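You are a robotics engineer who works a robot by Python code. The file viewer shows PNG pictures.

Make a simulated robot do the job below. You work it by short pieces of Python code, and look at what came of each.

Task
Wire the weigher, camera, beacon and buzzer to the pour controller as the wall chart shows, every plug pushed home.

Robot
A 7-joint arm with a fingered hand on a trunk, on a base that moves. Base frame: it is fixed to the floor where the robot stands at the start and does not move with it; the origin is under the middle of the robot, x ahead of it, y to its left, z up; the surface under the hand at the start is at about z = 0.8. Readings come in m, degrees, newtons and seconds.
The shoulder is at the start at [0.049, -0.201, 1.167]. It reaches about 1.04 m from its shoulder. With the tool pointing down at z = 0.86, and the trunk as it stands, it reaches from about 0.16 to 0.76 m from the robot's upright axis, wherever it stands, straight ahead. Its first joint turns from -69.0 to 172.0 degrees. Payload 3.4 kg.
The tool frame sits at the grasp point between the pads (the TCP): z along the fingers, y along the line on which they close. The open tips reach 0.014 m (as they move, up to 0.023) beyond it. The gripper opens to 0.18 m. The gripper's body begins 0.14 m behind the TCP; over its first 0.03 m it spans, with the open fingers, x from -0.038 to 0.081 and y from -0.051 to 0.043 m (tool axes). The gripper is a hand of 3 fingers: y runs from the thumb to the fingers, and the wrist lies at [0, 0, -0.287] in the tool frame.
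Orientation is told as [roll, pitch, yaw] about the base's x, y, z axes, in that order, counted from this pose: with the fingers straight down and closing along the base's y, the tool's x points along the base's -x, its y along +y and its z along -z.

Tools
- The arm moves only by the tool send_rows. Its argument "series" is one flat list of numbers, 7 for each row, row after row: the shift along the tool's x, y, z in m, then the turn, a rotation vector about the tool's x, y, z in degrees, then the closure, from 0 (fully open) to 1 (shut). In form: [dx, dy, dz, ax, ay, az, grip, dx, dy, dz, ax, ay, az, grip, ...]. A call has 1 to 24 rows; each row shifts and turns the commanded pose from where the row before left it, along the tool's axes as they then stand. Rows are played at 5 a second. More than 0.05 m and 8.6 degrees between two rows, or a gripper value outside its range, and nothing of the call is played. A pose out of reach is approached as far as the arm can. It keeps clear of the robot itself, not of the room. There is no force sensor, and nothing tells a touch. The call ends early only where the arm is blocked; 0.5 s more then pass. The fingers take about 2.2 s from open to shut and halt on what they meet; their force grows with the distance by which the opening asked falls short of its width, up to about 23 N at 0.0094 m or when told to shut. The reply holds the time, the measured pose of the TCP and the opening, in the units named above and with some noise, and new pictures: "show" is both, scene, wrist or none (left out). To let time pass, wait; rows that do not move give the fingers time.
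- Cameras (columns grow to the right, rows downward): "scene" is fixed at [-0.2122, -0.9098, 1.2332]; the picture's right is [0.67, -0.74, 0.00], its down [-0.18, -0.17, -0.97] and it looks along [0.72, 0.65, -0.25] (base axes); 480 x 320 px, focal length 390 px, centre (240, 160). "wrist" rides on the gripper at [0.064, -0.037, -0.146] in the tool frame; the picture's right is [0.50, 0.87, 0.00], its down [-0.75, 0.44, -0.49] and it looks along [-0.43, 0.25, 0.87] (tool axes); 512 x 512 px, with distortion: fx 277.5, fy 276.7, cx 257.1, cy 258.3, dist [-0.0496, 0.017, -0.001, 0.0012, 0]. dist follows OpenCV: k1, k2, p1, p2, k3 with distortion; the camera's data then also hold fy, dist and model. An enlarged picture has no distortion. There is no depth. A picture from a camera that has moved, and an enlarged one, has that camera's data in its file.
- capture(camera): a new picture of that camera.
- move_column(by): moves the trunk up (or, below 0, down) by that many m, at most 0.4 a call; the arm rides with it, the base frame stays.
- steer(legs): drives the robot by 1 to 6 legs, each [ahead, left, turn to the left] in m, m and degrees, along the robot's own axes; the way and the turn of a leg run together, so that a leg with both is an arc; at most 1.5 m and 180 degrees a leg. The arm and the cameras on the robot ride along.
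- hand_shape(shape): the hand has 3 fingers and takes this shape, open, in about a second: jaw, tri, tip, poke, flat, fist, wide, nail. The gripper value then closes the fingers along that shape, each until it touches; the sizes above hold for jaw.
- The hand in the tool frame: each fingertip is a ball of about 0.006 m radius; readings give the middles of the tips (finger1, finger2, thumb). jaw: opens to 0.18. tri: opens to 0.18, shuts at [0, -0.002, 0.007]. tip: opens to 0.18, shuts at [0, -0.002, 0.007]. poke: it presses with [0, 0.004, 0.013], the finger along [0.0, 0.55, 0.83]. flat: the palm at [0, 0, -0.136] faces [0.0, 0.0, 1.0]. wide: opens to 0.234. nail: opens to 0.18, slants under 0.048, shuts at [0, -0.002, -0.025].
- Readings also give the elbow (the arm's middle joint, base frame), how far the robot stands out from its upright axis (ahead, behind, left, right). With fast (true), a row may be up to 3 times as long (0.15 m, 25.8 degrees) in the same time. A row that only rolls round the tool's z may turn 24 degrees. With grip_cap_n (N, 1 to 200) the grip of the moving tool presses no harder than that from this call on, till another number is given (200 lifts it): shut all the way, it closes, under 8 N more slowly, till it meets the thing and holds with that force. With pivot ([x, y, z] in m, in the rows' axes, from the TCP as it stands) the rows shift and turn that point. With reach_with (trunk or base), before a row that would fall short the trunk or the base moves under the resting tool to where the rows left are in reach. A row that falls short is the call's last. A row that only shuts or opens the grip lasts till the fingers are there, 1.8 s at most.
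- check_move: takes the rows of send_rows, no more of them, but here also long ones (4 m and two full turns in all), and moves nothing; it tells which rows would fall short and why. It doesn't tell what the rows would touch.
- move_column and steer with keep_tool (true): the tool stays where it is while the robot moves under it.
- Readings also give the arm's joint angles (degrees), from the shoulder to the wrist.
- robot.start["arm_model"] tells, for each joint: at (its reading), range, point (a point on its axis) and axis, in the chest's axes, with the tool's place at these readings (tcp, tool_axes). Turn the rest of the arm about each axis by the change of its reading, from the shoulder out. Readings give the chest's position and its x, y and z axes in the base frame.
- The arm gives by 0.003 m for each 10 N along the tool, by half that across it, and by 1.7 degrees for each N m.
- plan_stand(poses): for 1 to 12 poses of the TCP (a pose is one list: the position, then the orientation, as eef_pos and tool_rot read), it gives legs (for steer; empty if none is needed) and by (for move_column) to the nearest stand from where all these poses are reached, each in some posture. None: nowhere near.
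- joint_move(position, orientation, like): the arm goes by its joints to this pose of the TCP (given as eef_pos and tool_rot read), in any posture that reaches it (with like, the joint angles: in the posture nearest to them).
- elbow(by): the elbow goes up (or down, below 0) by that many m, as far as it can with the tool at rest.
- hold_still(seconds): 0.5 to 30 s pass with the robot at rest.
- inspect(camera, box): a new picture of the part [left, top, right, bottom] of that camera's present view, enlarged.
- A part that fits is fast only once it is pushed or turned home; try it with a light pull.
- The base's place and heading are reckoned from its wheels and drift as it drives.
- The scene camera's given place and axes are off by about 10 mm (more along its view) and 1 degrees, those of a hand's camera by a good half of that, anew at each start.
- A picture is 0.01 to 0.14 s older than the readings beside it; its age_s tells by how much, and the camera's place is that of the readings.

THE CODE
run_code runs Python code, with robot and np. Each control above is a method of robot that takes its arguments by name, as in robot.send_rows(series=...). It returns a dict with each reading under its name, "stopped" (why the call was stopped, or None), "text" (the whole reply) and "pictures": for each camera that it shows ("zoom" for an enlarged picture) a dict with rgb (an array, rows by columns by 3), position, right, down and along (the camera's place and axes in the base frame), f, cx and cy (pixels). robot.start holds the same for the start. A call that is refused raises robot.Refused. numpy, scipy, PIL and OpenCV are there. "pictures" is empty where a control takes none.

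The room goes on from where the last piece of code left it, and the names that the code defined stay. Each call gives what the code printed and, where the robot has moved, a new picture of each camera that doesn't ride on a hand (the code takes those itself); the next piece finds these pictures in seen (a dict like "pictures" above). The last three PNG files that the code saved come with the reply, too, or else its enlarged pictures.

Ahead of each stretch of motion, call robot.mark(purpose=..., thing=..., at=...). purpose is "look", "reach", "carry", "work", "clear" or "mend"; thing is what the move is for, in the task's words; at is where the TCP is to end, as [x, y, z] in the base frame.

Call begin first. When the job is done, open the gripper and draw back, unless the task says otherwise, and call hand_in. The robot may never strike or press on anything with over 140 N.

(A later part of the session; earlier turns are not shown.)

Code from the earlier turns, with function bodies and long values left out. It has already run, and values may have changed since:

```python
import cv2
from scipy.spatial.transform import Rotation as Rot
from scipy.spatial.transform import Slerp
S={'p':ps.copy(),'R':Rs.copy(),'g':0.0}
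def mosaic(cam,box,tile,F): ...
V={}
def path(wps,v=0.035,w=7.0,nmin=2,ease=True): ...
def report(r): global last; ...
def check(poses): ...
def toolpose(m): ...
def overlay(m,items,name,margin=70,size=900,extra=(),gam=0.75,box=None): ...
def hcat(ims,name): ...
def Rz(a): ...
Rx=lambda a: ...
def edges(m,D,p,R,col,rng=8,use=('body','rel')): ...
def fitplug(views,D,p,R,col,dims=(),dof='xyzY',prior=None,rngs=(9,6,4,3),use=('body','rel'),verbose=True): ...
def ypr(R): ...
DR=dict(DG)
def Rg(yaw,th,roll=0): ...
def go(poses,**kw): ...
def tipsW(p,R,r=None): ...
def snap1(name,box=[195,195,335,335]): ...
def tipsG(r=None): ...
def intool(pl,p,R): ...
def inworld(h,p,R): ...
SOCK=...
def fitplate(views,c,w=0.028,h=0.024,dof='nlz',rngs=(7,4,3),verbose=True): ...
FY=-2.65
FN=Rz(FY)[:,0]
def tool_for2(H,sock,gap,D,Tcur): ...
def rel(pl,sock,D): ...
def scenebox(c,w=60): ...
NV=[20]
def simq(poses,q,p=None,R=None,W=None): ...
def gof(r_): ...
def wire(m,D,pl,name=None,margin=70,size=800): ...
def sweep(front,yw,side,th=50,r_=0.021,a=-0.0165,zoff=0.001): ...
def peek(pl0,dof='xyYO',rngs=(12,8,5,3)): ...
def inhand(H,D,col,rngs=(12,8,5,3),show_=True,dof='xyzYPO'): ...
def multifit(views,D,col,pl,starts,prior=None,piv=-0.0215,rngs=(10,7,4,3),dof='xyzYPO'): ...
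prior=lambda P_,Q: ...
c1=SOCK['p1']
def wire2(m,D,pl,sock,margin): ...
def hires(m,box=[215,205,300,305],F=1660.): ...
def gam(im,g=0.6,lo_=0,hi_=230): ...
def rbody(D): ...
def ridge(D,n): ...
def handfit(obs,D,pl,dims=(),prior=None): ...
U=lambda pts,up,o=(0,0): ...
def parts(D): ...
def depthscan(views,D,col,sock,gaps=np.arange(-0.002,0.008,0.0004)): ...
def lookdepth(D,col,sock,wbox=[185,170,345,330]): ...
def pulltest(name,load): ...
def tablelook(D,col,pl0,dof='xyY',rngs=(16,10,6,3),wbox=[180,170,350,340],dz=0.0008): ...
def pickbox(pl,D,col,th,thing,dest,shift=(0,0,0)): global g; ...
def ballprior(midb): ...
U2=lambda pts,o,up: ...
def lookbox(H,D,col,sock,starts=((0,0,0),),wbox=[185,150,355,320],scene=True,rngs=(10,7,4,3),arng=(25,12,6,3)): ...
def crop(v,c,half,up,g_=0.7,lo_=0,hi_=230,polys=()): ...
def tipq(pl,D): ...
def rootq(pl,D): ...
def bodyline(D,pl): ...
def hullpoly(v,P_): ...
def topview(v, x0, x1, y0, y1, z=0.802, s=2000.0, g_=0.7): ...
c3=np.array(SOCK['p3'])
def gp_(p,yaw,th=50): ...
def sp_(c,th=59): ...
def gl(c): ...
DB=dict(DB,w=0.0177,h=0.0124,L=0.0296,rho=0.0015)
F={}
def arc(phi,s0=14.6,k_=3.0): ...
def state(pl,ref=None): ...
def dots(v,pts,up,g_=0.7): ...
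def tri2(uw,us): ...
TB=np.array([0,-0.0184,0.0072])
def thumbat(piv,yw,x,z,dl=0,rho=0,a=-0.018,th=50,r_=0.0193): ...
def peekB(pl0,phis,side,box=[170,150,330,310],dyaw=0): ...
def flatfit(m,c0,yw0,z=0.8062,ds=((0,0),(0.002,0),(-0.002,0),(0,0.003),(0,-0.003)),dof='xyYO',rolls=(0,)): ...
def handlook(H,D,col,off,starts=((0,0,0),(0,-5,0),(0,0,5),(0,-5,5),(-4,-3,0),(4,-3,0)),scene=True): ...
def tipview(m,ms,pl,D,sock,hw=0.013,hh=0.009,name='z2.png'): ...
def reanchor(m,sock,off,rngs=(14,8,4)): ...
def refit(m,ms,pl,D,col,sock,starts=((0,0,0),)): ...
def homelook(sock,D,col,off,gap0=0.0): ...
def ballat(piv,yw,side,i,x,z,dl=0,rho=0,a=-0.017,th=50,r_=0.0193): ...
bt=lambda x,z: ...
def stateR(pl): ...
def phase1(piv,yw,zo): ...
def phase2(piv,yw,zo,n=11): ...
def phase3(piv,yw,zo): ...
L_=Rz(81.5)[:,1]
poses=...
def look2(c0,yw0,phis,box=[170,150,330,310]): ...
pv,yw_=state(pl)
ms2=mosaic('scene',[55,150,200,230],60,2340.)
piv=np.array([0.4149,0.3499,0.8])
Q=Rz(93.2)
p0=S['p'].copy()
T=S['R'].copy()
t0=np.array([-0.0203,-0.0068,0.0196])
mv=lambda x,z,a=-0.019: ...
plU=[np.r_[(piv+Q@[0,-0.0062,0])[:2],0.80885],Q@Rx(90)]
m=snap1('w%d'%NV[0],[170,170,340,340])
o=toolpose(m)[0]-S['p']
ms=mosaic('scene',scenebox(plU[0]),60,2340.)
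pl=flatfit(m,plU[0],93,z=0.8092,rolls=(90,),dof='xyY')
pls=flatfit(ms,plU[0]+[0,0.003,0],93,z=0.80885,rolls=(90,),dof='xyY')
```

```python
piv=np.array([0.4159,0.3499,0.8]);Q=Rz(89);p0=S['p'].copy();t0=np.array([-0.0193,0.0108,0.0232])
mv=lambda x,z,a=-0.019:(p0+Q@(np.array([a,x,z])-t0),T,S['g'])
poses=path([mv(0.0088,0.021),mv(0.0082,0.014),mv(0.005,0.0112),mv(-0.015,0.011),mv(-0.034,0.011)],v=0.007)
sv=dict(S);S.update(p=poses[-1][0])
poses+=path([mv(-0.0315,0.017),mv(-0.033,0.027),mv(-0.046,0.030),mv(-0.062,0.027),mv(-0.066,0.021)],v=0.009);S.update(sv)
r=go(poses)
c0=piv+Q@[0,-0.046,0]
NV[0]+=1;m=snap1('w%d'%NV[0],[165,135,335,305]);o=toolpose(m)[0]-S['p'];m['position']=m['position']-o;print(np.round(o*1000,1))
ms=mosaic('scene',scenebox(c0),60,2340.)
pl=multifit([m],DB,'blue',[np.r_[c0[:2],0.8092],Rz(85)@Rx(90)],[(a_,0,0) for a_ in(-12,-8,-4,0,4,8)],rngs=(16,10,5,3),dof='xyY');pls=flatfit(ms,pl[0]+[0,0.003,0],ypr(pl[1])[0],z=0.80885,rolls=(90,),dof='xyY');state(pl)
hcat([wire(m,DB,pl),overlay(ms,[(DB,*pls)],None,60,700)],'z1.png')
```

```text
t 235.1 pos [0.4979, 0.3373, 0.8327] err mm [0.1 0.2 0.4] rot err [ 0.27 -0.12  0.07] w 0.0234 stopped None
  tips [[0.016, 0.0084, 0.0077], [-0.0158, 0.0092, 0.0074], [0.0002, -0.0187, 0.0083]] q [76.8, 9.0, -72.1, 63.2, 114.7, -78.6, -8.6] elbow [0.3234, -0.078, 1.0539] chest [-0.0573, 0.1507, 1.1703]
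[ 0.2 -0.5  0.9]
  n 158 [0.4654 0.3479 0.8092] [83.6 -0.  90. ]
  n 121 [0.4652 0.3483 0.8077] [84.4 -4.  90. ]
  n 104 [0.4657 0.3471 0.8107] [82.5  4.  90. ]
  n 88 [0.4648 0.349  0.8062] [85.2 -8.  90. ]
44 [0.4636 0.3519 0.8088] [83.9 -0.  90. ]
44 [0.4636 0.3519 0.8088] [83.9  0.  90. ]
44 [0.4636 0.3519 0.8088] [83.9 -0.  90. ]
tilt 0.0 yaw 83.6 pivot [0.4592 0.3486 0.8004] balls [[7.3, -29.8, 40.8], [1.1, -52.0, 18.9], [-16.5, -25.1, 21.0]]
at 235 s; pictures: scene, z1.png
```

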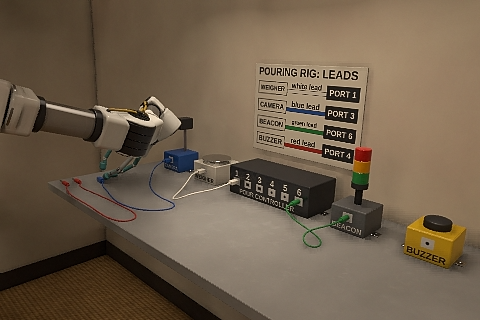

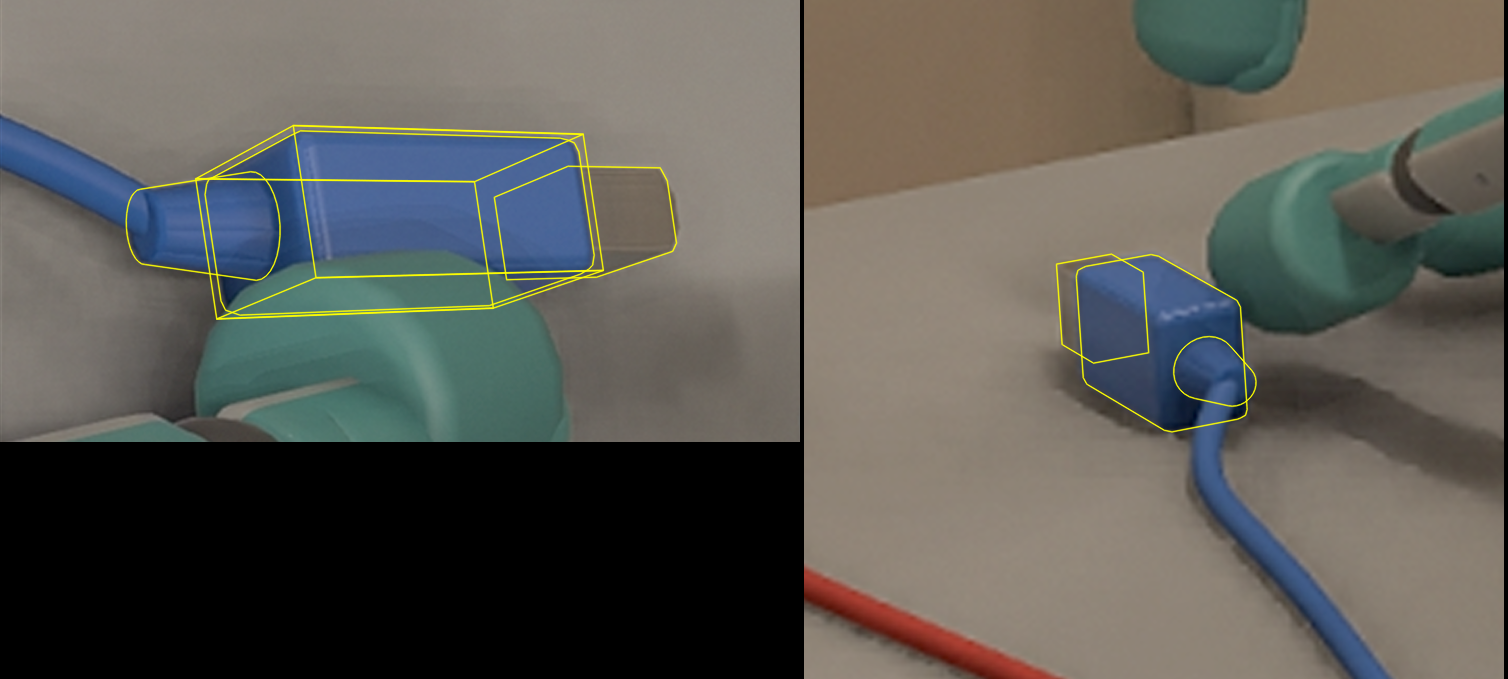

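```python
piv=np.array([0.4590,0.3486,0.8]);ywA=83.6;zo=0.0005
ta=lambda x,z,dl=38,ro=3,a=-0.018:thumbat(piv,ywA,x,z+zo,dl,ro,a=a)
poses=[ta(-0.0255,0.0185,36,4),ta(-0.0245,0.0155,37.5),ta(-0.0228,0.014),ta(-0.021,0.0136),ta(-0.0196,0.0138)]+[ta(*arc(f_,14.8,1.5)) for f_ in(0,4,8,13,18,24,30,35,40)]
robot.mark(purpose='mend',thing='lay the second blue plug on its broad side and pinch it',at=poses[-1][0].tolist())
r=go(poses)
def look2(c0,yw0,phis,box=[170,150,330,310],dys=(-6,0,6),ds=(0,0.004,0.008)):
    NV[0]+=1;m=snap1('w%d'%NV[0],box);o=toolpose(m)[0]-S['p'];m['position']=m['position']-o;print(np.round(o*1000,1))
    ms=mosaic('scene',scenebox(np.r_[c0[:2],0.808]),60,2340.);res=[]
    for ph in phis:
        for dy in dys:
            Q=Rz(yw0+dy)@Rx(90-ph)
            for d in ds:
                c_=np.r_[c0[:2],0.8003]+Rz(yw0)@[-0.018,d,0]+Q@[0.018,0.00885,0.0062]
                pr=lambda P_,Q_:np.repeat(((P_+Q_@[-0.015,-0.00885,-0.0062])[2]-0.8003)/0.0005,8)
                try: _,*q_=fitplug([m],DB,c_,Q,'blue',dof='xyzYO',use=('body','rel','pin'),rngs=(10,6,3),prior=pr,verbose=False)
                except Exception: continue
                pz=(q_[0]+q_[1]@[0,-0.00885,-0.0062])[2]
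                if abs(pz-0.8)<0.002: res.append((sum(e[6] for e in edges(m,DB,*q_,'blue',1.3,('body','rel','pin'))),q_))
    res.sort(key=lambda t:-t[0])
    for n_,q_ in res[:3]: print(round(n_),q_[0],np.round(ypr(q_[1]),1))
    q_=res[0][1];_,*qs=fitplug([ms],DB,q_[0]+[-0.001,0.0035,-0.0003],q_[1],'blue',dof='xyO',use=('body','rel','pin'),rngs=(5,3))
    hcat([wire(m,DB,q_),overlay(ms,[(DB,*qs)],None,60,700)],'z1.png');pv,yw_=state(q_);print('thumb s,d',np.round(((S['p']+S['R']@TB)-pv)@q_[1]*1000,1));return q_,m,ms,pv,yw_
pl,m,ms,pv,yw_=look2(piv,ywA,(10,25,40),dys=(-4,3),ds=(0,0.005))
```

```text
t 238.5 pos [0.4773, 0.3387, 0.8345] err mm [ 1.2 -0.4  0.8] rot err [0.18 0.12 0.12] w 0.0234 stopped None
  tips [[0.016, 0.0084, 0.0077], [-0.0158, 0.0092, 0.0074], [0.0002, -0.0187, 0.0083]] q [77.2, 10.3, -73.5, 67.4, 115.8, -78.4, -9.9] elbow [0.3201, -0.0874, 1.0537] chest [-0.057, 0.15, 1.1664]
[ 0.4 -0.2  1.2]
166 [0.4562 0.3517 0.8094] [76.5 -1.  64.7]
157 [0.4562 0.3523 0.8088] [76.3 -0.  64.7]
121 [0.4563 0.3506 0.8108] [76.4  0.6 66.2]
fit n [35] med 0.24 p [0.4586 0.359  0.8091] yaw 76.5 pitch(up) -1.0 roll 64.2 {}
tilt 25.3 yaw 76.5 pivot [0.4544 0.3519 0.7988] balls [[4.8, -11.5, 43.8], [3.3, -34.9, 22.4], [-19.1, -11.8, 23.4]]
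thumb s,d [-19.8  16.   21.6]
at 239 s; pictures: scene, z1.png
```

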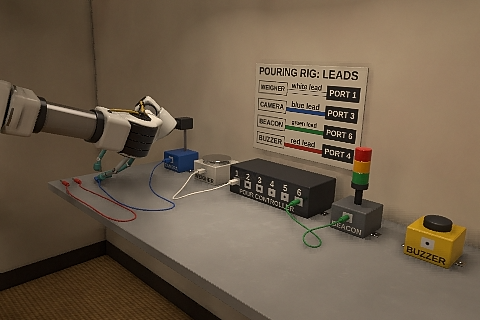

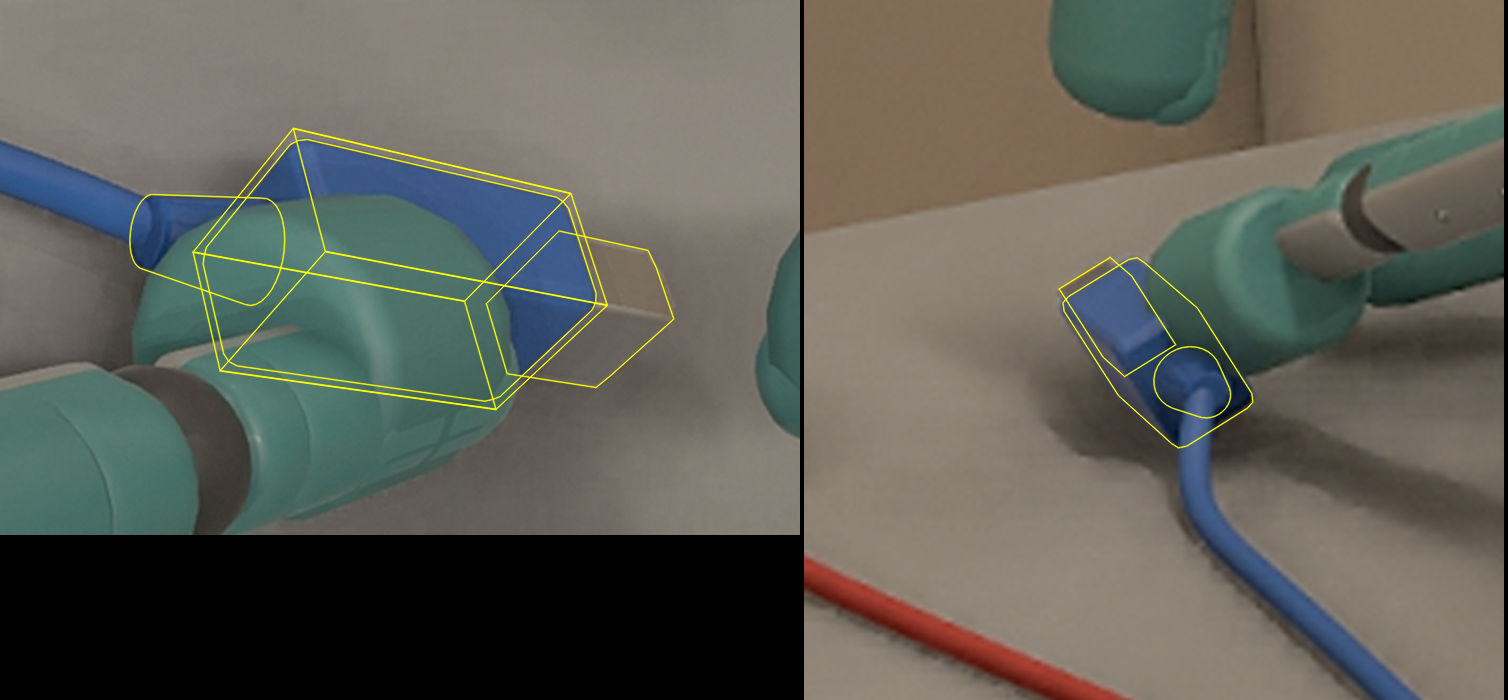

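```python
p0=S['p'].copy();T=S['R'].copy();Q=Rz(78)
r=go([(p0+Q@[a_,d,dz],T,S['g']) for a_,d,dz in((0.0002,0.0012,0.0005),(0.0005,0.0027,0.001),(0.0008,0.0043,0.0014),(0.001,0.006,0.0016))])
pl,m,ms,pv,yw_=look2(pv,yw_,(25,35,45),dys=(-3,3),ds=(0,0.004))
```

```text
t 239.8 pos [0.4719, 0.3403, 0.8353] err mm [ 1.5 -1.   0. ] rot err [0.05 0.17 0.16] w 0.0234 stopped None
  tips [[0.016, 0.0084, 0.0077], [-0.0158, 0.0092, 0.0074], [0.0002, -0.0187, 0.0083]] q [77.0, 10.8, -73.6, 69.2, 115.6, -77.7, -8.8] elbow [0.3243, -0.0906, 1.0508] chest [-0.0571, 0.15, 1.1664]
[ 0.8 -2.2 -0.5]
121 [0.4533 0.354  0.809 ] [75.3 -0.2 49.1]
119 [0.4533 0.3542 0.8089] [75.2  0.1 49.2]
112 [0.4534 0.3525 0.8108] [75.7 -0.2 49.3]
fit n [18] med 0.52 p [0.4513 0.3558 0.8087] yaw 75.3 pitch(up) -0.2 roll 36.2 {}
tilt 40.9 yaw 75.3 pivot [0.4544 0.3537 0.7982] balls [[4.0, -5.8, 45.9], [3.0, -29.3, 24.5], [-19.8, -6.6, 25.5]]
thumb s,d [-20.2  14.8  22.8]
at 240 s; pictures: scene, z1.png
```

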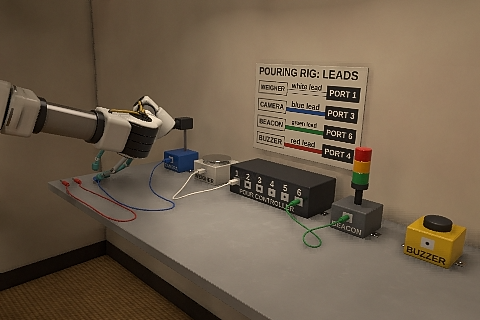

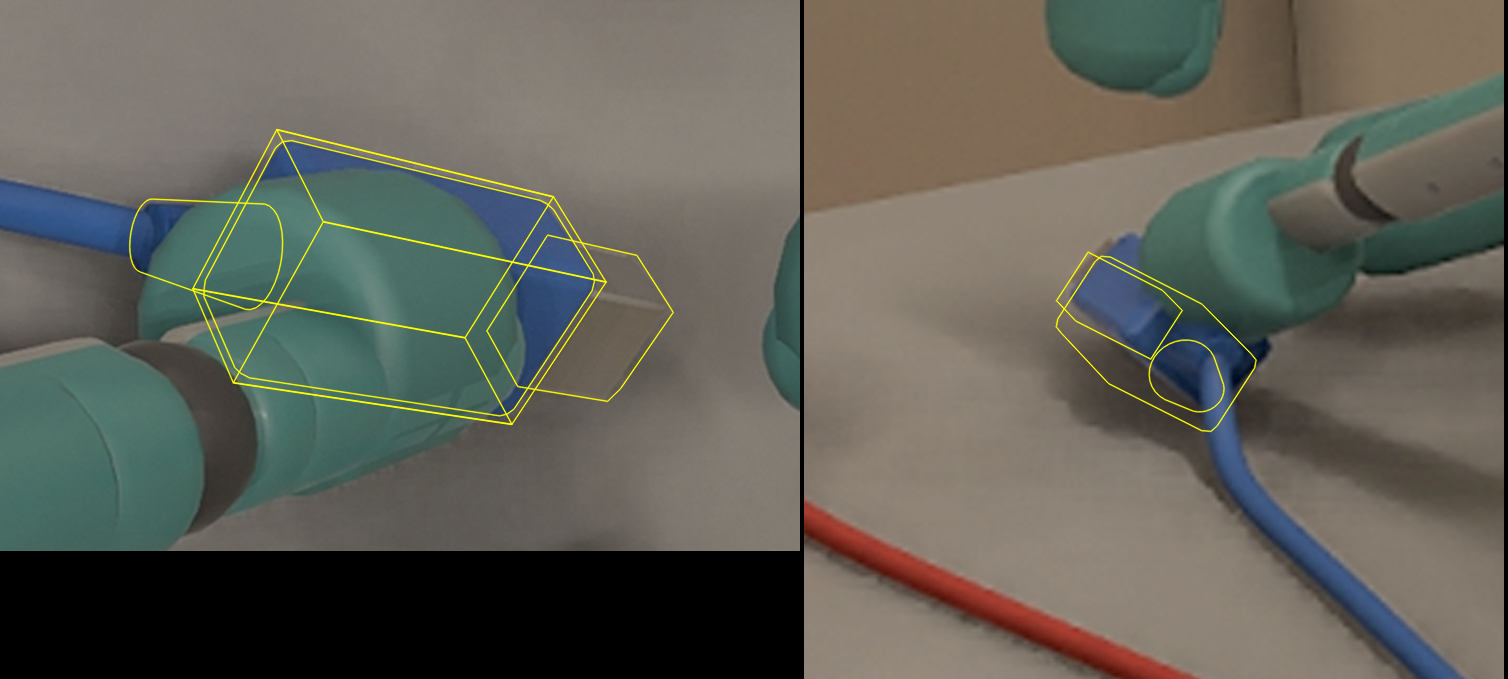

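```python
p0=S['p'].copy();Q=Rz(75.5)
r=go([(p0+Q@[0,d,dz],T,S['g']) for d,dz in((0.0014,0.0006),(0.003,0.0012),(0.0048,0.0017),(0.0066,0.002),(0.008,0.0021))])
pl,m,ms,pv,yw_=look2([0.4545,0.3522],75.5,(42,52,62),dys=(-3,3),ds=(0,0.004))
```

```text
t 241.1 pos [0.4642, 0.3428, 0.8366] err mm [ 1.5 -0.6 -0.8] rot err [0.15 0.03 0.12] w 0.0234 stopped None
  tips [[0.016, 0.0084, 0.0077], [-0.0158, 0.0092, 0.0074], [0.0002, -0.0187, 0.0083]] q [76.7, 11.6, -73.7, 71.7, 115.3, -76.8, -7.3] elbow [0.3219, -0.0939, 1.0537] chest [-0.0571, 0.1499, 1.1664]
[-0.1  0.6 -1. ]
62 [0.4492 0.3537 0.8094] [73.7 -0.  22.7]
62 [0.4492 0.3537 0.8094] [73.7 -0.1 22.8]
61 [0.4493 0.3538 0.8093] [73.7 -0.2 22.7]
fit n [25] med 0.47 p [0.4522 0.3629 0.8091] yaw 73.7 pitch(up) -0.0 roll 19.4 {}
tilt 67.3 yaw 73.7 pivot [0.4548 0.3521 0.8003] balls [[5.4, 3.1, 46.0], [5.0, -20.4, 24.6], [-18.4, 1.7, 25.6]]
thumb s,d [-18.7  10.9  24. ]
at 241 s; pictures: scene, z1.png
```

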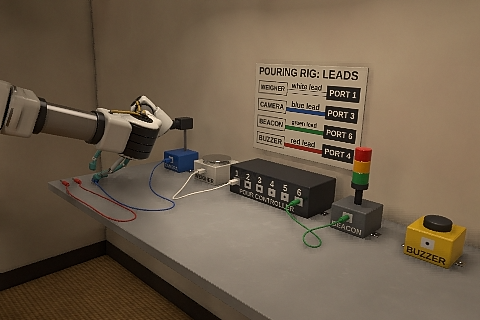

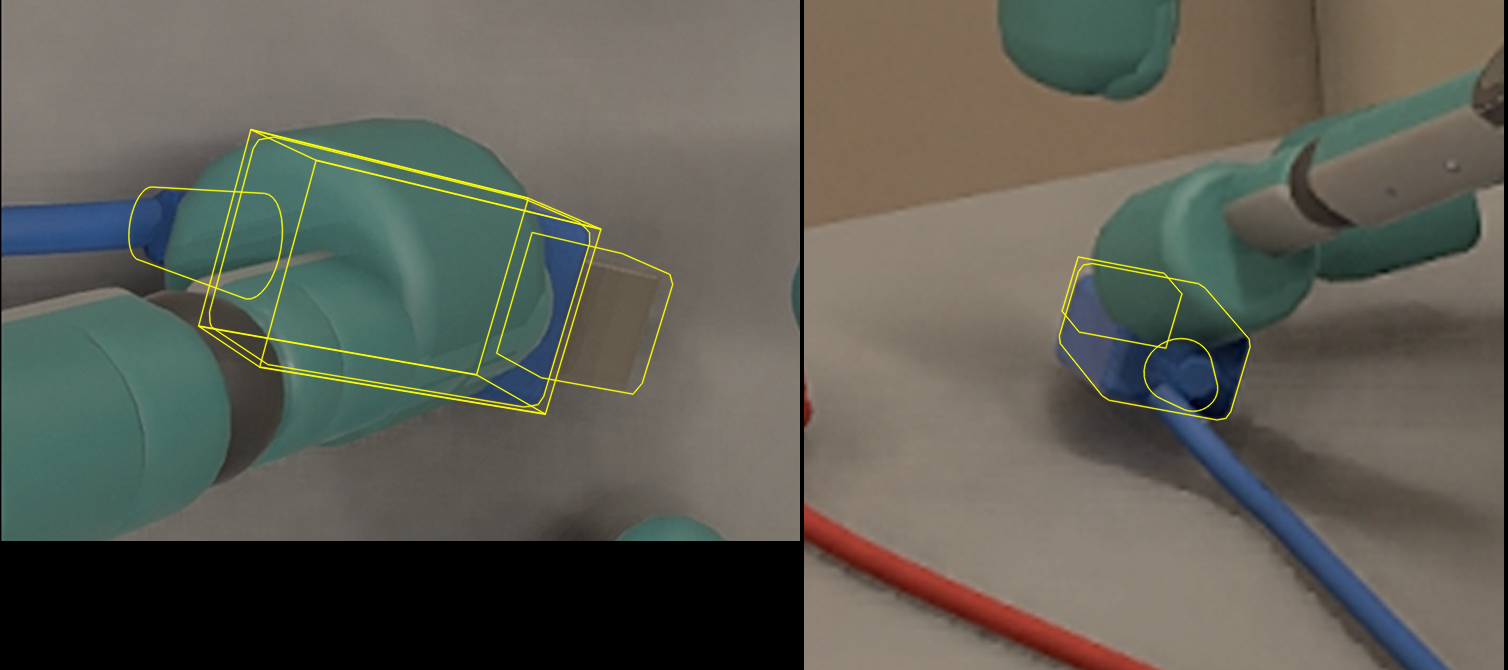

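```python
pl,m,ms,pv,yw_=look2(pv,yw_,(55,70,80,90),dys=(-2,2),ds=(0,))
hcat([crop(ms,pl[0]+[0,-0.01,0],50,8,0.6,5,200)[0]],'z2.png')
```

```text
[-0.2  0.6 -1. ]
63 [0.4462 0.3553 0.8058] [71.5 -0.  -4.1]
59 [0.4463 0.3552 0.8059] [71.5  0.  -3.2]
54 [0.4461 0.3553 0.8059] [71.7  0.3 -3.3]
fit n [24] med 0.3 p [0.4484 0.3611 0.8055] yaw 71.5 pitch(up) -0.0 roll 2.3 {}
tilt 94.1 yaw 71.5 pivot [0.455  0.3524 0.8002] balls [[4.9, 3.5, 46.1], [5.4, -20.0, 24.6], [-18.8, 1.1, 25.7]]
thumb s,d [-19.1  -1.7  26.3]
at 241 s; pictures: z1.png, z2.png
```

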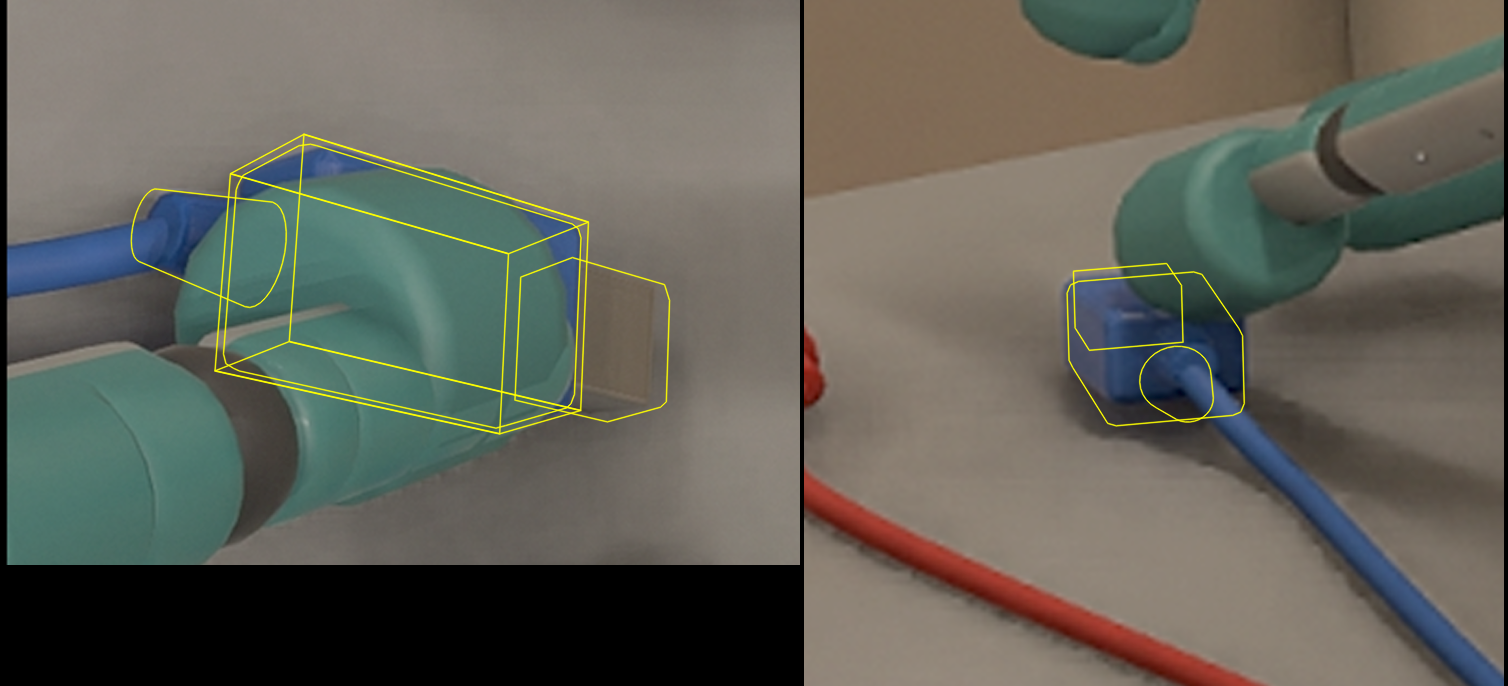

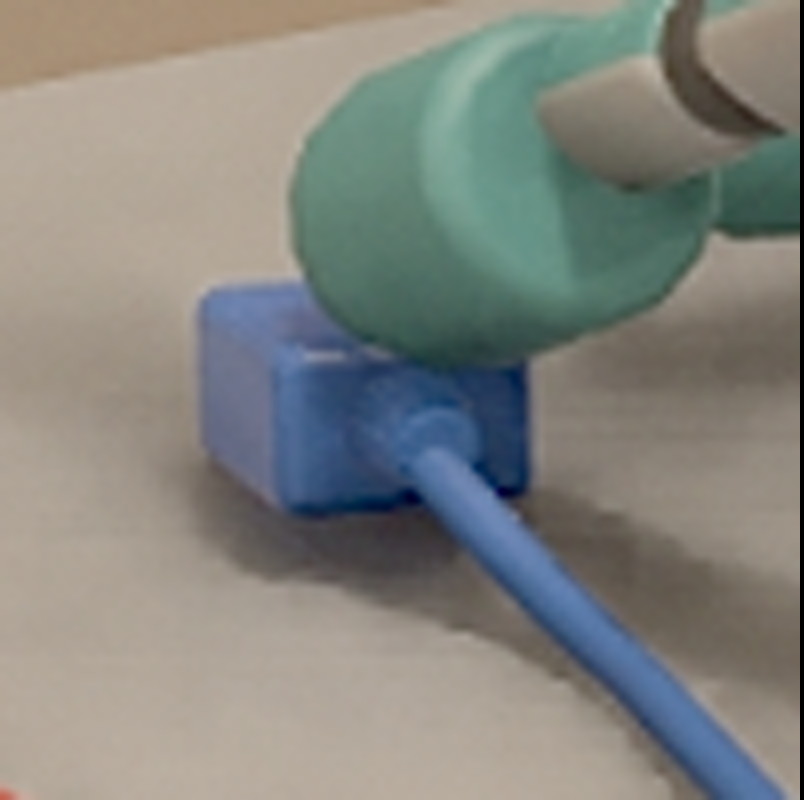

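```python
piv=np.array([0.455,0.3524,0.8]);ywA=71.5
poses=path([thumbat(piv,ywA,0.007,0.0255,28,7,a=-0.020),thumbat(piv,ywA,0.0145,0.0235,1,11,a=-0.0215)],v=0.004,w=5)
o_=simq(poses,last['joint angles']);print(np.round(o_[-1][0]),np.round(o_[-1][1][3],2))
robot.mark(purpose='reach',thing='second blue plug',at=poses[-1][0].tolist())
r=go(poses)
NV[0]+=1;m=snap1('w%d'%NV[0],[180,170,350,340]);o=toolpose(m)[0]-S['p'];m['position']=m['position']-o;print(np.round(o*1000,1))
ms=mosaic('scene',scenebox(pl[0]),60,2340.)
pl=flatfit(m,(0.4462,0.3553),71.5,z=0.8062,dof='xyYOP');pls=flatfit(ms,(0.4455,0.358),71.5,dof='xyYOP')
state(pl);hcat([wire(m,DB,pl),overlay(ms,[(DB,*pls)],None,60,700)],'z1.png')
```

```text
[ 72.  32. -87. 115.  67. -39.  75.] [ 0.27 -0.23  1.03]
t 244.2 pos [0.4535, 0.3302, 0.8321] err mm [ 1.9 -1.4  0.2] rot err [0.08 0.07 0.15] w 0.0234 stopped None
  tips [[0.016, 0.0084, 0.0077], [-0.0158, 0.0092, 0.0074], [0.0002, -0.0187, 0.0083]] q [71.4, 32.0, -86.4, 114.4, 67.2, -39.1, 74.4] elbow [0.27, -0.2239, 1.0284] chest [-0.0585, 0.1489, 1.1684]
[ 0.7 -0.5 -0.4]
146 [0.4455 0.3545 0.8062] [73.4 -7.2 -0.6]
145 [0.4455 0.3545 0.8062] [73.4 -7.3 -0.7]
145 [0.4455 0.3545 0.8062] [73.4 -7.3 -0.6]
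23 [0.4451 0.3573 0.8062] [73.2 -6.   1.8]
23 [0.4452 0.3575 0.8062] [73.1 -5.8  2.1]
23 [0.445  0.3577 0.8062] [73.7 -5.8  1.9]
tilt 90.6 yaw 73.4 pivot [0.4538 0.3512 0.8001] balls [[-1.9, -4.7, 40.6], [-19.8, -16.8, 17.2], [-18.7, 14.9, 22.7]]
at 244 s; pictures: scene, z1.png
```

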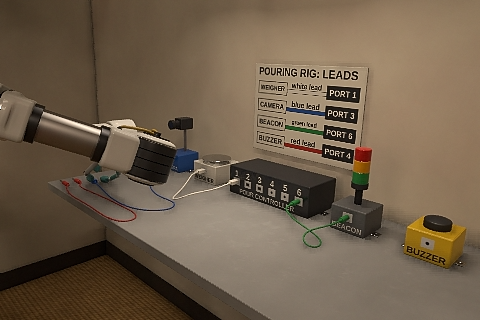

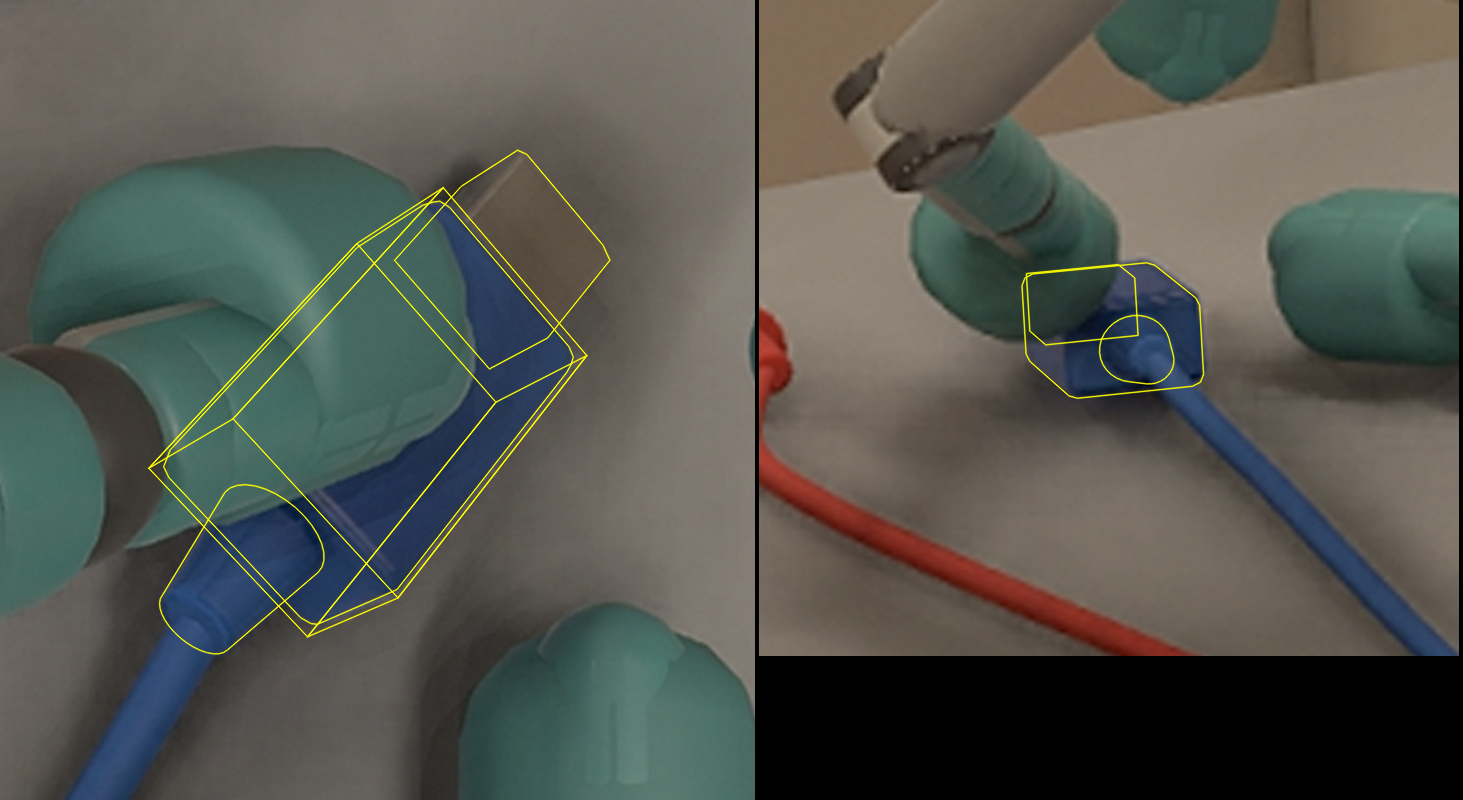

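```python
piv=np.array([0.4538,0.3516,0.8]);ywA=73.4
seq=[(0.018,0.0232,11,0.0193),(0.0215,0.0222,11,0.0193),(0.0245,0.020,10,0.021),(0.026,0.017,9,0.021),(0.0263,0.014,7,0.021),(0.0263,0.0112,5,0.021),(0.0263,0.009,3,0.021),(0.0262,0.008,2,0.021)]
poses=[ballat(piv,ywA,1,2,x,z,0,ro,a=-0.0222,r_=rr) for x,z,ro,rr in seq]
r=go(poses)
NV[0]+=1;m=snap1('w%d'%NV[0],[180,170,350,340]);o=toolpose(m)[0]-S['p'];m['position']=m['position']-o;print(np.round(o*1000,1))
ms=mosaic('scene',scenebox(pl[0]),60,2340.)
_,*pl=fitplug([m],DB,*pl,'blue',dof='xyYOP',use=('body','rel','pin'),rngs=(14,8,5,3))
tw=tipsW(S['p'],S['R']);print('in plug frame',np.round((tw-pl[0])@pl[1]*1000,1).tolist())
hcat([wire(m,DB,pl),overlay(ms,[(DB,pl[0]+[-0.0005,0.003,0],pl[1])],None,60,700)],'z1.png')
```

```text
t 246.1 pos [0.4403, 0.3328, 0.821] err mm [ 0.6 -0.8  1.3] rot err [-0.03  0.11  0.24] w 0.0271 stopped None
  tips [[0.0179, 0.0098, 0.0087], [-0.0181, 0.0101, 0.0068], [0.0004, -0.0193, 0.008]] q [67.6, 31.9, -87.5, 118.1, 51.3, -41.3, 78.2] elbow [0.2598, -0.2217, 1.0042] chest [-0.0587, 0.1489, 1.1684]
[ 0.7 -0.8 -0. ]
fit n [215] med 0.38 p [0.4451 0.354  0.8062] yaw 73.6 pitch(up) -7.6 roll -0.6 {}
in plug frame [[-4.4, -0.8, 23.2], [-22.7, -17.9, -2.8], [-21.0, 16.8, -0.8]]
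at 246 s; pictures: scene, z1.png
```

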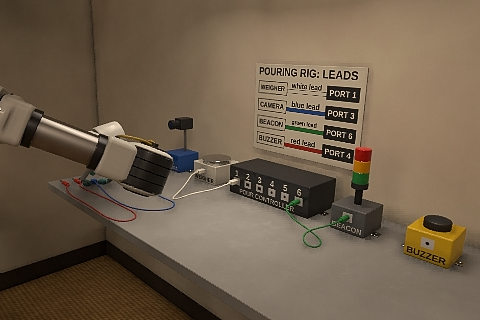

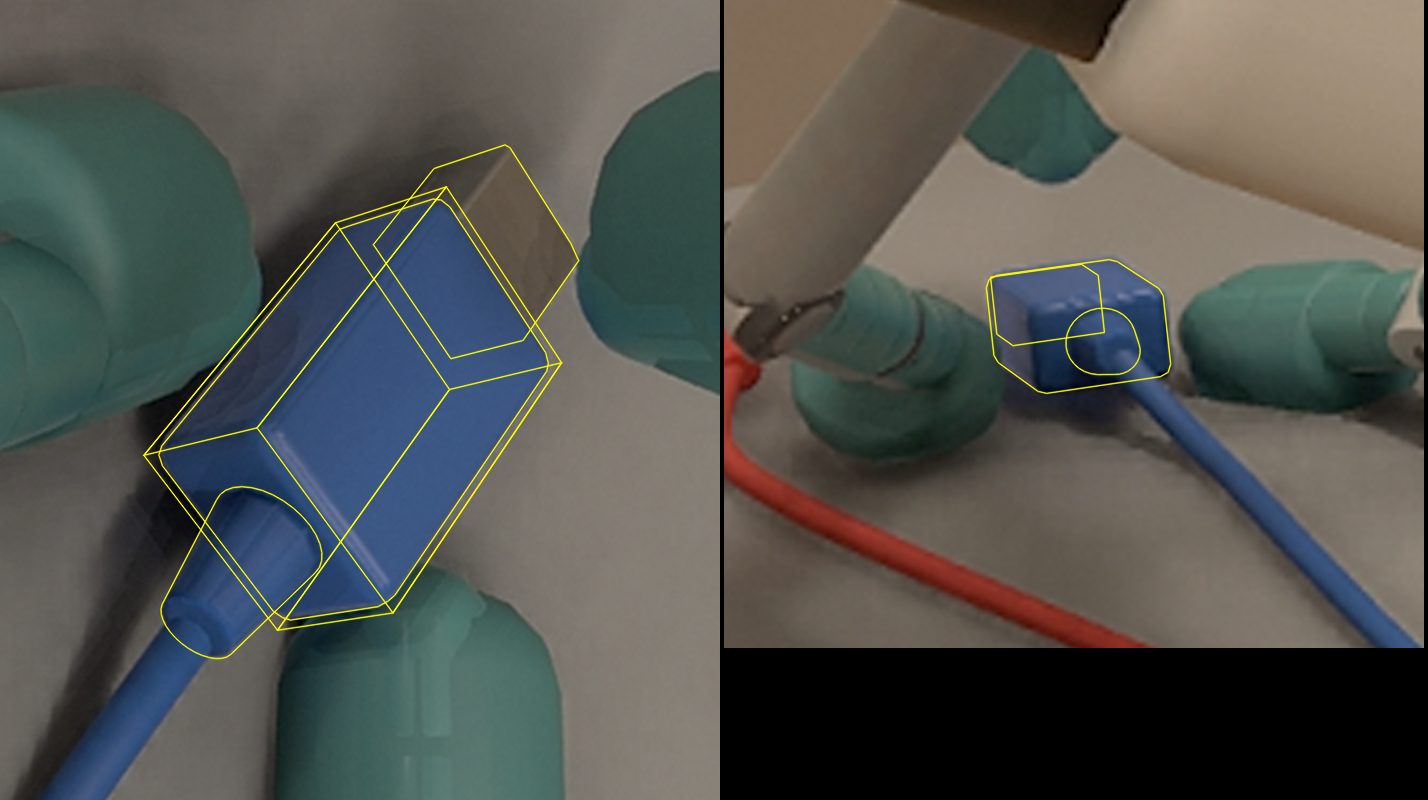

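```python
g=0.96;T=Rg(73.6,50,0.5);mb=np.array([-0.009,-0.0047,0.0074]);p0=S['p']+S['R']@mb-T@mb+Rz(73.6)@[-0.0007,0.0003,-0.0005]
r=go([(p0,T,gof(0.0185)),(p0,T,gof(0.016)),(p0,T,g),(p0,T,g)],grip_cap_n=7);tipsG()
H=intool(pl,S['p'],S['R'])
robot.mark(purpose='carry',thing='second blue plug to port 3',at=(c3-FN*0.05).tolist())
r=go(path([(p0+[0.002,-0.002,0.012],T,g)],v=0.005));tipsG()
r=go(path([(p0+[0.007,-0.007,0.024],T,g)],v=0.004),grip_cap_n=18);tipsG()
H,pl,m,ms=handlook(H,DB,'blue',np.array([-0.0005,0.0025,0.0003]))
```

```text
t 247.4 pos [0.4398, 0.3324, 0.8185] err mm [ 0.9 -0.7 -0.7] rot err [ 0.16 -0.1  -0.04] w 0.0189 stopped None
  tips [[0.0047, 0.003, 0.0038], [-0.012, 0.0097, 0.0062], [0.0004, -0.0138, 0.0059]] q [66.7, 31.9, -87.5, 118.6, 48.3, -41.8, 78.8] elbow [0.2606, -0.2242, 1.0028] chest [-0.0587, 0.1489, 1.1684]
   r [ 5.6 15.4 13.8] z [3.8 6.2 5.9] tang [ 0.2 -2.4  0.4]
t 248.7 pos [0.4418, 0.3312, 0.8303] err mm [ 0.9  0.1 -0.9] rot err [ 0.16 -0.1  -0.04] w 0.0184 stopped None
  tips [[0.0043, 0.0019, 0.0041], [-0.0135, 0.0081, 0.0073], [0.0005, -0.0153, 0.0059]] q [68.7, 32.3, -88.0, 119.3, 49.6, -41.8, 79.5] elbow [0.2635, -0.2276, 1.0112] chest [-0.0587, 0.1489, 1.1683]
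   r [ 4.7 15.7 15.3] z [4.1 7.3 5.9] tang [-0.5 -0.3  0.5]
t 250.2 pos [0.4476, 0.3255, 0.8434] err mm [ 1.7 -0.6  0.2] rot err [ 0.19 -0.16 -0.  ] w 0.0184 stopped None
  tips [[0.0018, 0.0015, 0.003], [-0.0128, 0.0064, 0.0075], [-0.0001, -0.0141, 0.0055]] q [70.3, 33.0, -87.4, 119.7, 52.1, -42.1, 78.6] elbow [0.2641, -0.2288, 1.0209] chest [-0.0586, 0.1489, 1.1683]
   r [ 2.3 14.3 14.1] z [3.  7.5 5.5] tang [ 0.4  0.9 -0.1]
  n 90 [0.4513 0.3491 0.8287] [ 74.3 -11.2   1.4]
  n 89 [0.4513 0.3491 0.8287] [ 74.3 -11.2   1.4]
  n 89 [0.4513 0.3491 0.8287] [ 74.3 -11.2   1.5]
  n 89 [0.4513 0.3491 0.8287] [ 74.3 -11.2   1.5]
  balls [[-20.1, -0.0, 11.0], [-21.1, -11.7, 0.0], [-22.3, 12.4, 1.3]]
at 250 s; pictures: scene, z1.png
```

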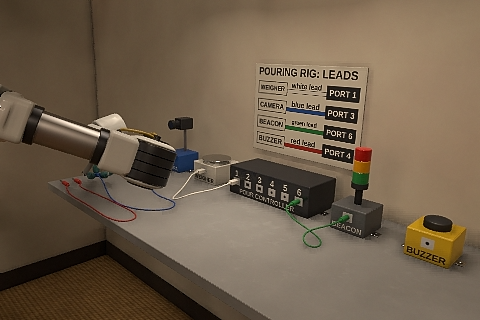

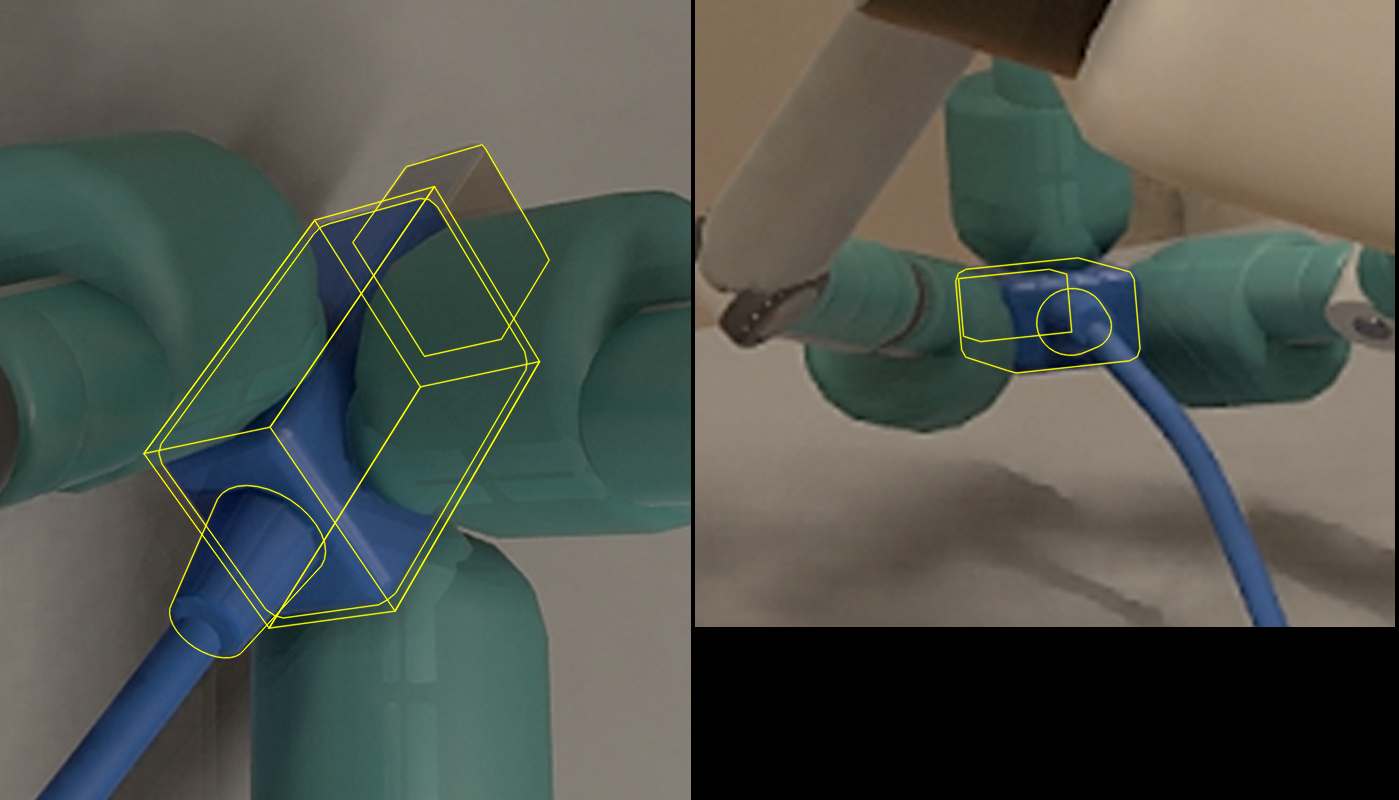

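```python
c3=fitplate([V['s0']],np.array(SOCK['p3']),dof='lz');print(c3,c1,SOCK['p1'])
off=np.array([-0.0005,0.0025,-0.0008])
tp,tR=tool_for2(H,c3,0.016,DB,S['R']);tp=tp-off;print(tp,np.round(Rz(-FY)@tR[:,2],3))
sl=Slerp([0,1],Rot.from_matrix([S['R'],tR]));p0=S['p'].copy()
poses=path([(np.array([0.50,0.20,0.895]),sl(0.3).as_matrix(),g),(np.array([0.535,-0.03,0.905]),sl(0.7).as_matrix(),g),(tp-FN*0.06+[0,0.015,0.018],sl(0.96).as_matrix(),g),(tp,tR,g)],v=0.028,w=5.5)
print(len(poses),check(poses))
for q_,pts in simq(poses,last['joint angles'])[::2]: print(np.round(q_),np.round(pts[3],2),np.round(pts[5],2))
```

```text
plate n [56] med 0.18 [ 0.7145 -0.1769  0.8437] off plane -0.13 size 28.00 24.00
[ 0.7145 -0.1769  0.8437] [ 0.7196 -0.0764  0.8436] [ 0.7196 -0.0764  0.8436]
[ 0.6628 -0.1766  0.8548] [ 0.878 -0.015 -0.478]
24 every row is in reach
[ 70.  34. -87. 120.  51. -43.  80.] [ 0.26 -0.24  1.02] [0.38 0.11 1.03]
[ 69.  38. -84. 124.  45. -45.  87.] [ 0.25 -0.26  1.02] [0.37 0.08 1.05]
[ 66.  43. -81. 128.  38. -49.  95.] [ 0.22 -0.29  1.02] [0.36 0.05 1.07]
[ 63.  48. -78. 131.  32. -51. 101.] [ 0.2  -0.31  1.02] [0.35 0.02 1.07]
[ 60.  53. -76. 133.  26. -51. 107.] [ 0.17 -0.34  1.02] [ 0.33 -0.01  1.07]
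[ 56.  59. -73. 135.  22. -51. 112.] [ 0.14 -0.36  1.03] [ 0.32 -0.05  1.07]
[ 52.  64. -71. 135.  17. -50. 117.] [ 0.11 -0.38  1.04] [ 0.31 -0.08  1.06]
[ 49.  68. -68. 134.  12. -51. 124.] [ 0.08 -0.4   1.05] [ 0.3  -0.1   1.06]
[ 46.  70. -66. 131.   7. -51. 131.] [ 0.07 -0.4   1.05] [ 0.31 -0.13  1.05]
[ 44.  70. -65. 125.   3. -52. 137.] [ 0.07 -0.4   1.05] [ 0.33 -0.15  1.03]
[ 44.  66. -64. 118.   1. -51. 138.] [ 0.08 -0.39  1.03] [ 0.36 -0.15  1.01]
[ 47.  61. -64. 110.   2. -49. 137.] [ 0.11 -0.37  1.01] [ 0.4  -0.16  1.  ]
at 250 s; pictures: scene
```

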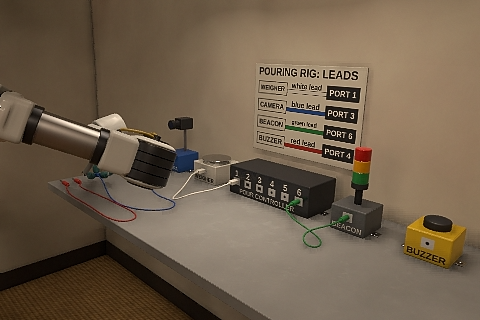

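```python
r=go(poses);tipsG()
def lookbox2(H,D,col,sock,off,starts=((0,0,0),(0,-4,0),(0,4,0)),wbox=[185,150,355,320],rngs=(10,7,4,3)):
    NV[0]+=1;m=snap1('w%d'%NV[0],wbox);reanchor(m,sock,off,(20,12,6,3));p,R=toolpose(m)
    pl=inworld(H,p,R);ms=mosaic('scene',scenebox(pl[0]),60,2340.);V['s%d'%NV[0]]=ms;print('predicted:',end=' ');rel(pl,sock,D)
    tw=tipsW(p,R);midb=(tw[1]+tw[2])/2
    pl=multifit([m,ms],D,col,pl,starts,ballprior(midb),rngs=rngs);print('   fitted:',end=' ');rel(pl,sock,D);print('  balls',np.round((tw-pl[0])@pl[1]*1000,1).tolist())
    hcat([wire2(m,D,pl,sock,40),wire2(ms,D,pl,sock,25)],'z1.png');return intool(pl,p,R),pl,m,ms
H,pl,m,ms=lookbox2(H,DB,'blue',c3,off)
ms2=mosaic('scene',[55,140,335,260],70,1170.);hcat([cv2.resize(gam(ms2['rgb'].astype(float),0.7),None,fx=1.8,fy=1.8,interpolation=cv2.INTER_CUBIC)],'z3.png')
```

```text
t 256.5 pos [0.6666, -0.1766, 0.8546] err mm [ 3.8 -0.  -0.2] rot err [0.03 0.28 0.19] w 0.018 stopped None
  tips [[0.0024, 0.0009, 0.0031], [-0.0135, 0.0069, 0.0064], [-0.0001, -0.0141, 0.0055]] q [46.9, 59.1, -63.8, 107.3, 2.8, -49.2, 135.5] elbow [0.1168, -0.3642, 1.0069] chest [-0.0594, 0.1465, 1.1691]
   r [ 2.6 15.2 14.1] z [3.1 6.4 5.5] tang [-0.4  0.8 -0.1]
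anchor shift mm [ 5.73  0.84 -1.4 ] edges [25  0 19 30] med 0.03
anchored-cmd [ 5.23  3.34 -2.2 ]
predicted: tip in -10.4 left 1.2 up -1.5 | body gap 22.9 | dyaw 0.1 pitch -0.2 roll 0.2
  n 82 [ 0.6922 -0.1748  0.843 ] [-3.2  1.5 -0.5]
  n 82 [ 0.6922 -0.1748  0.843 ] [-3.1  1.5 -0.4]
  n 82 [ 0.6922 -0.1748  0.843 ] [-3.2  1.5 -0.4]
   fitted: tip in -9.9 left 0.9 up -0.3 | body gap 22.4 | dyaw -0.5 pitch 1.5 roll -0.5
  balls [[-20.0, 0.6, 10.8], [-22.6, -12.6, -0.1], [-22.8, 12.3, 1.2]]
at 257 s; pictures: scene, z1.png, z3.png
```

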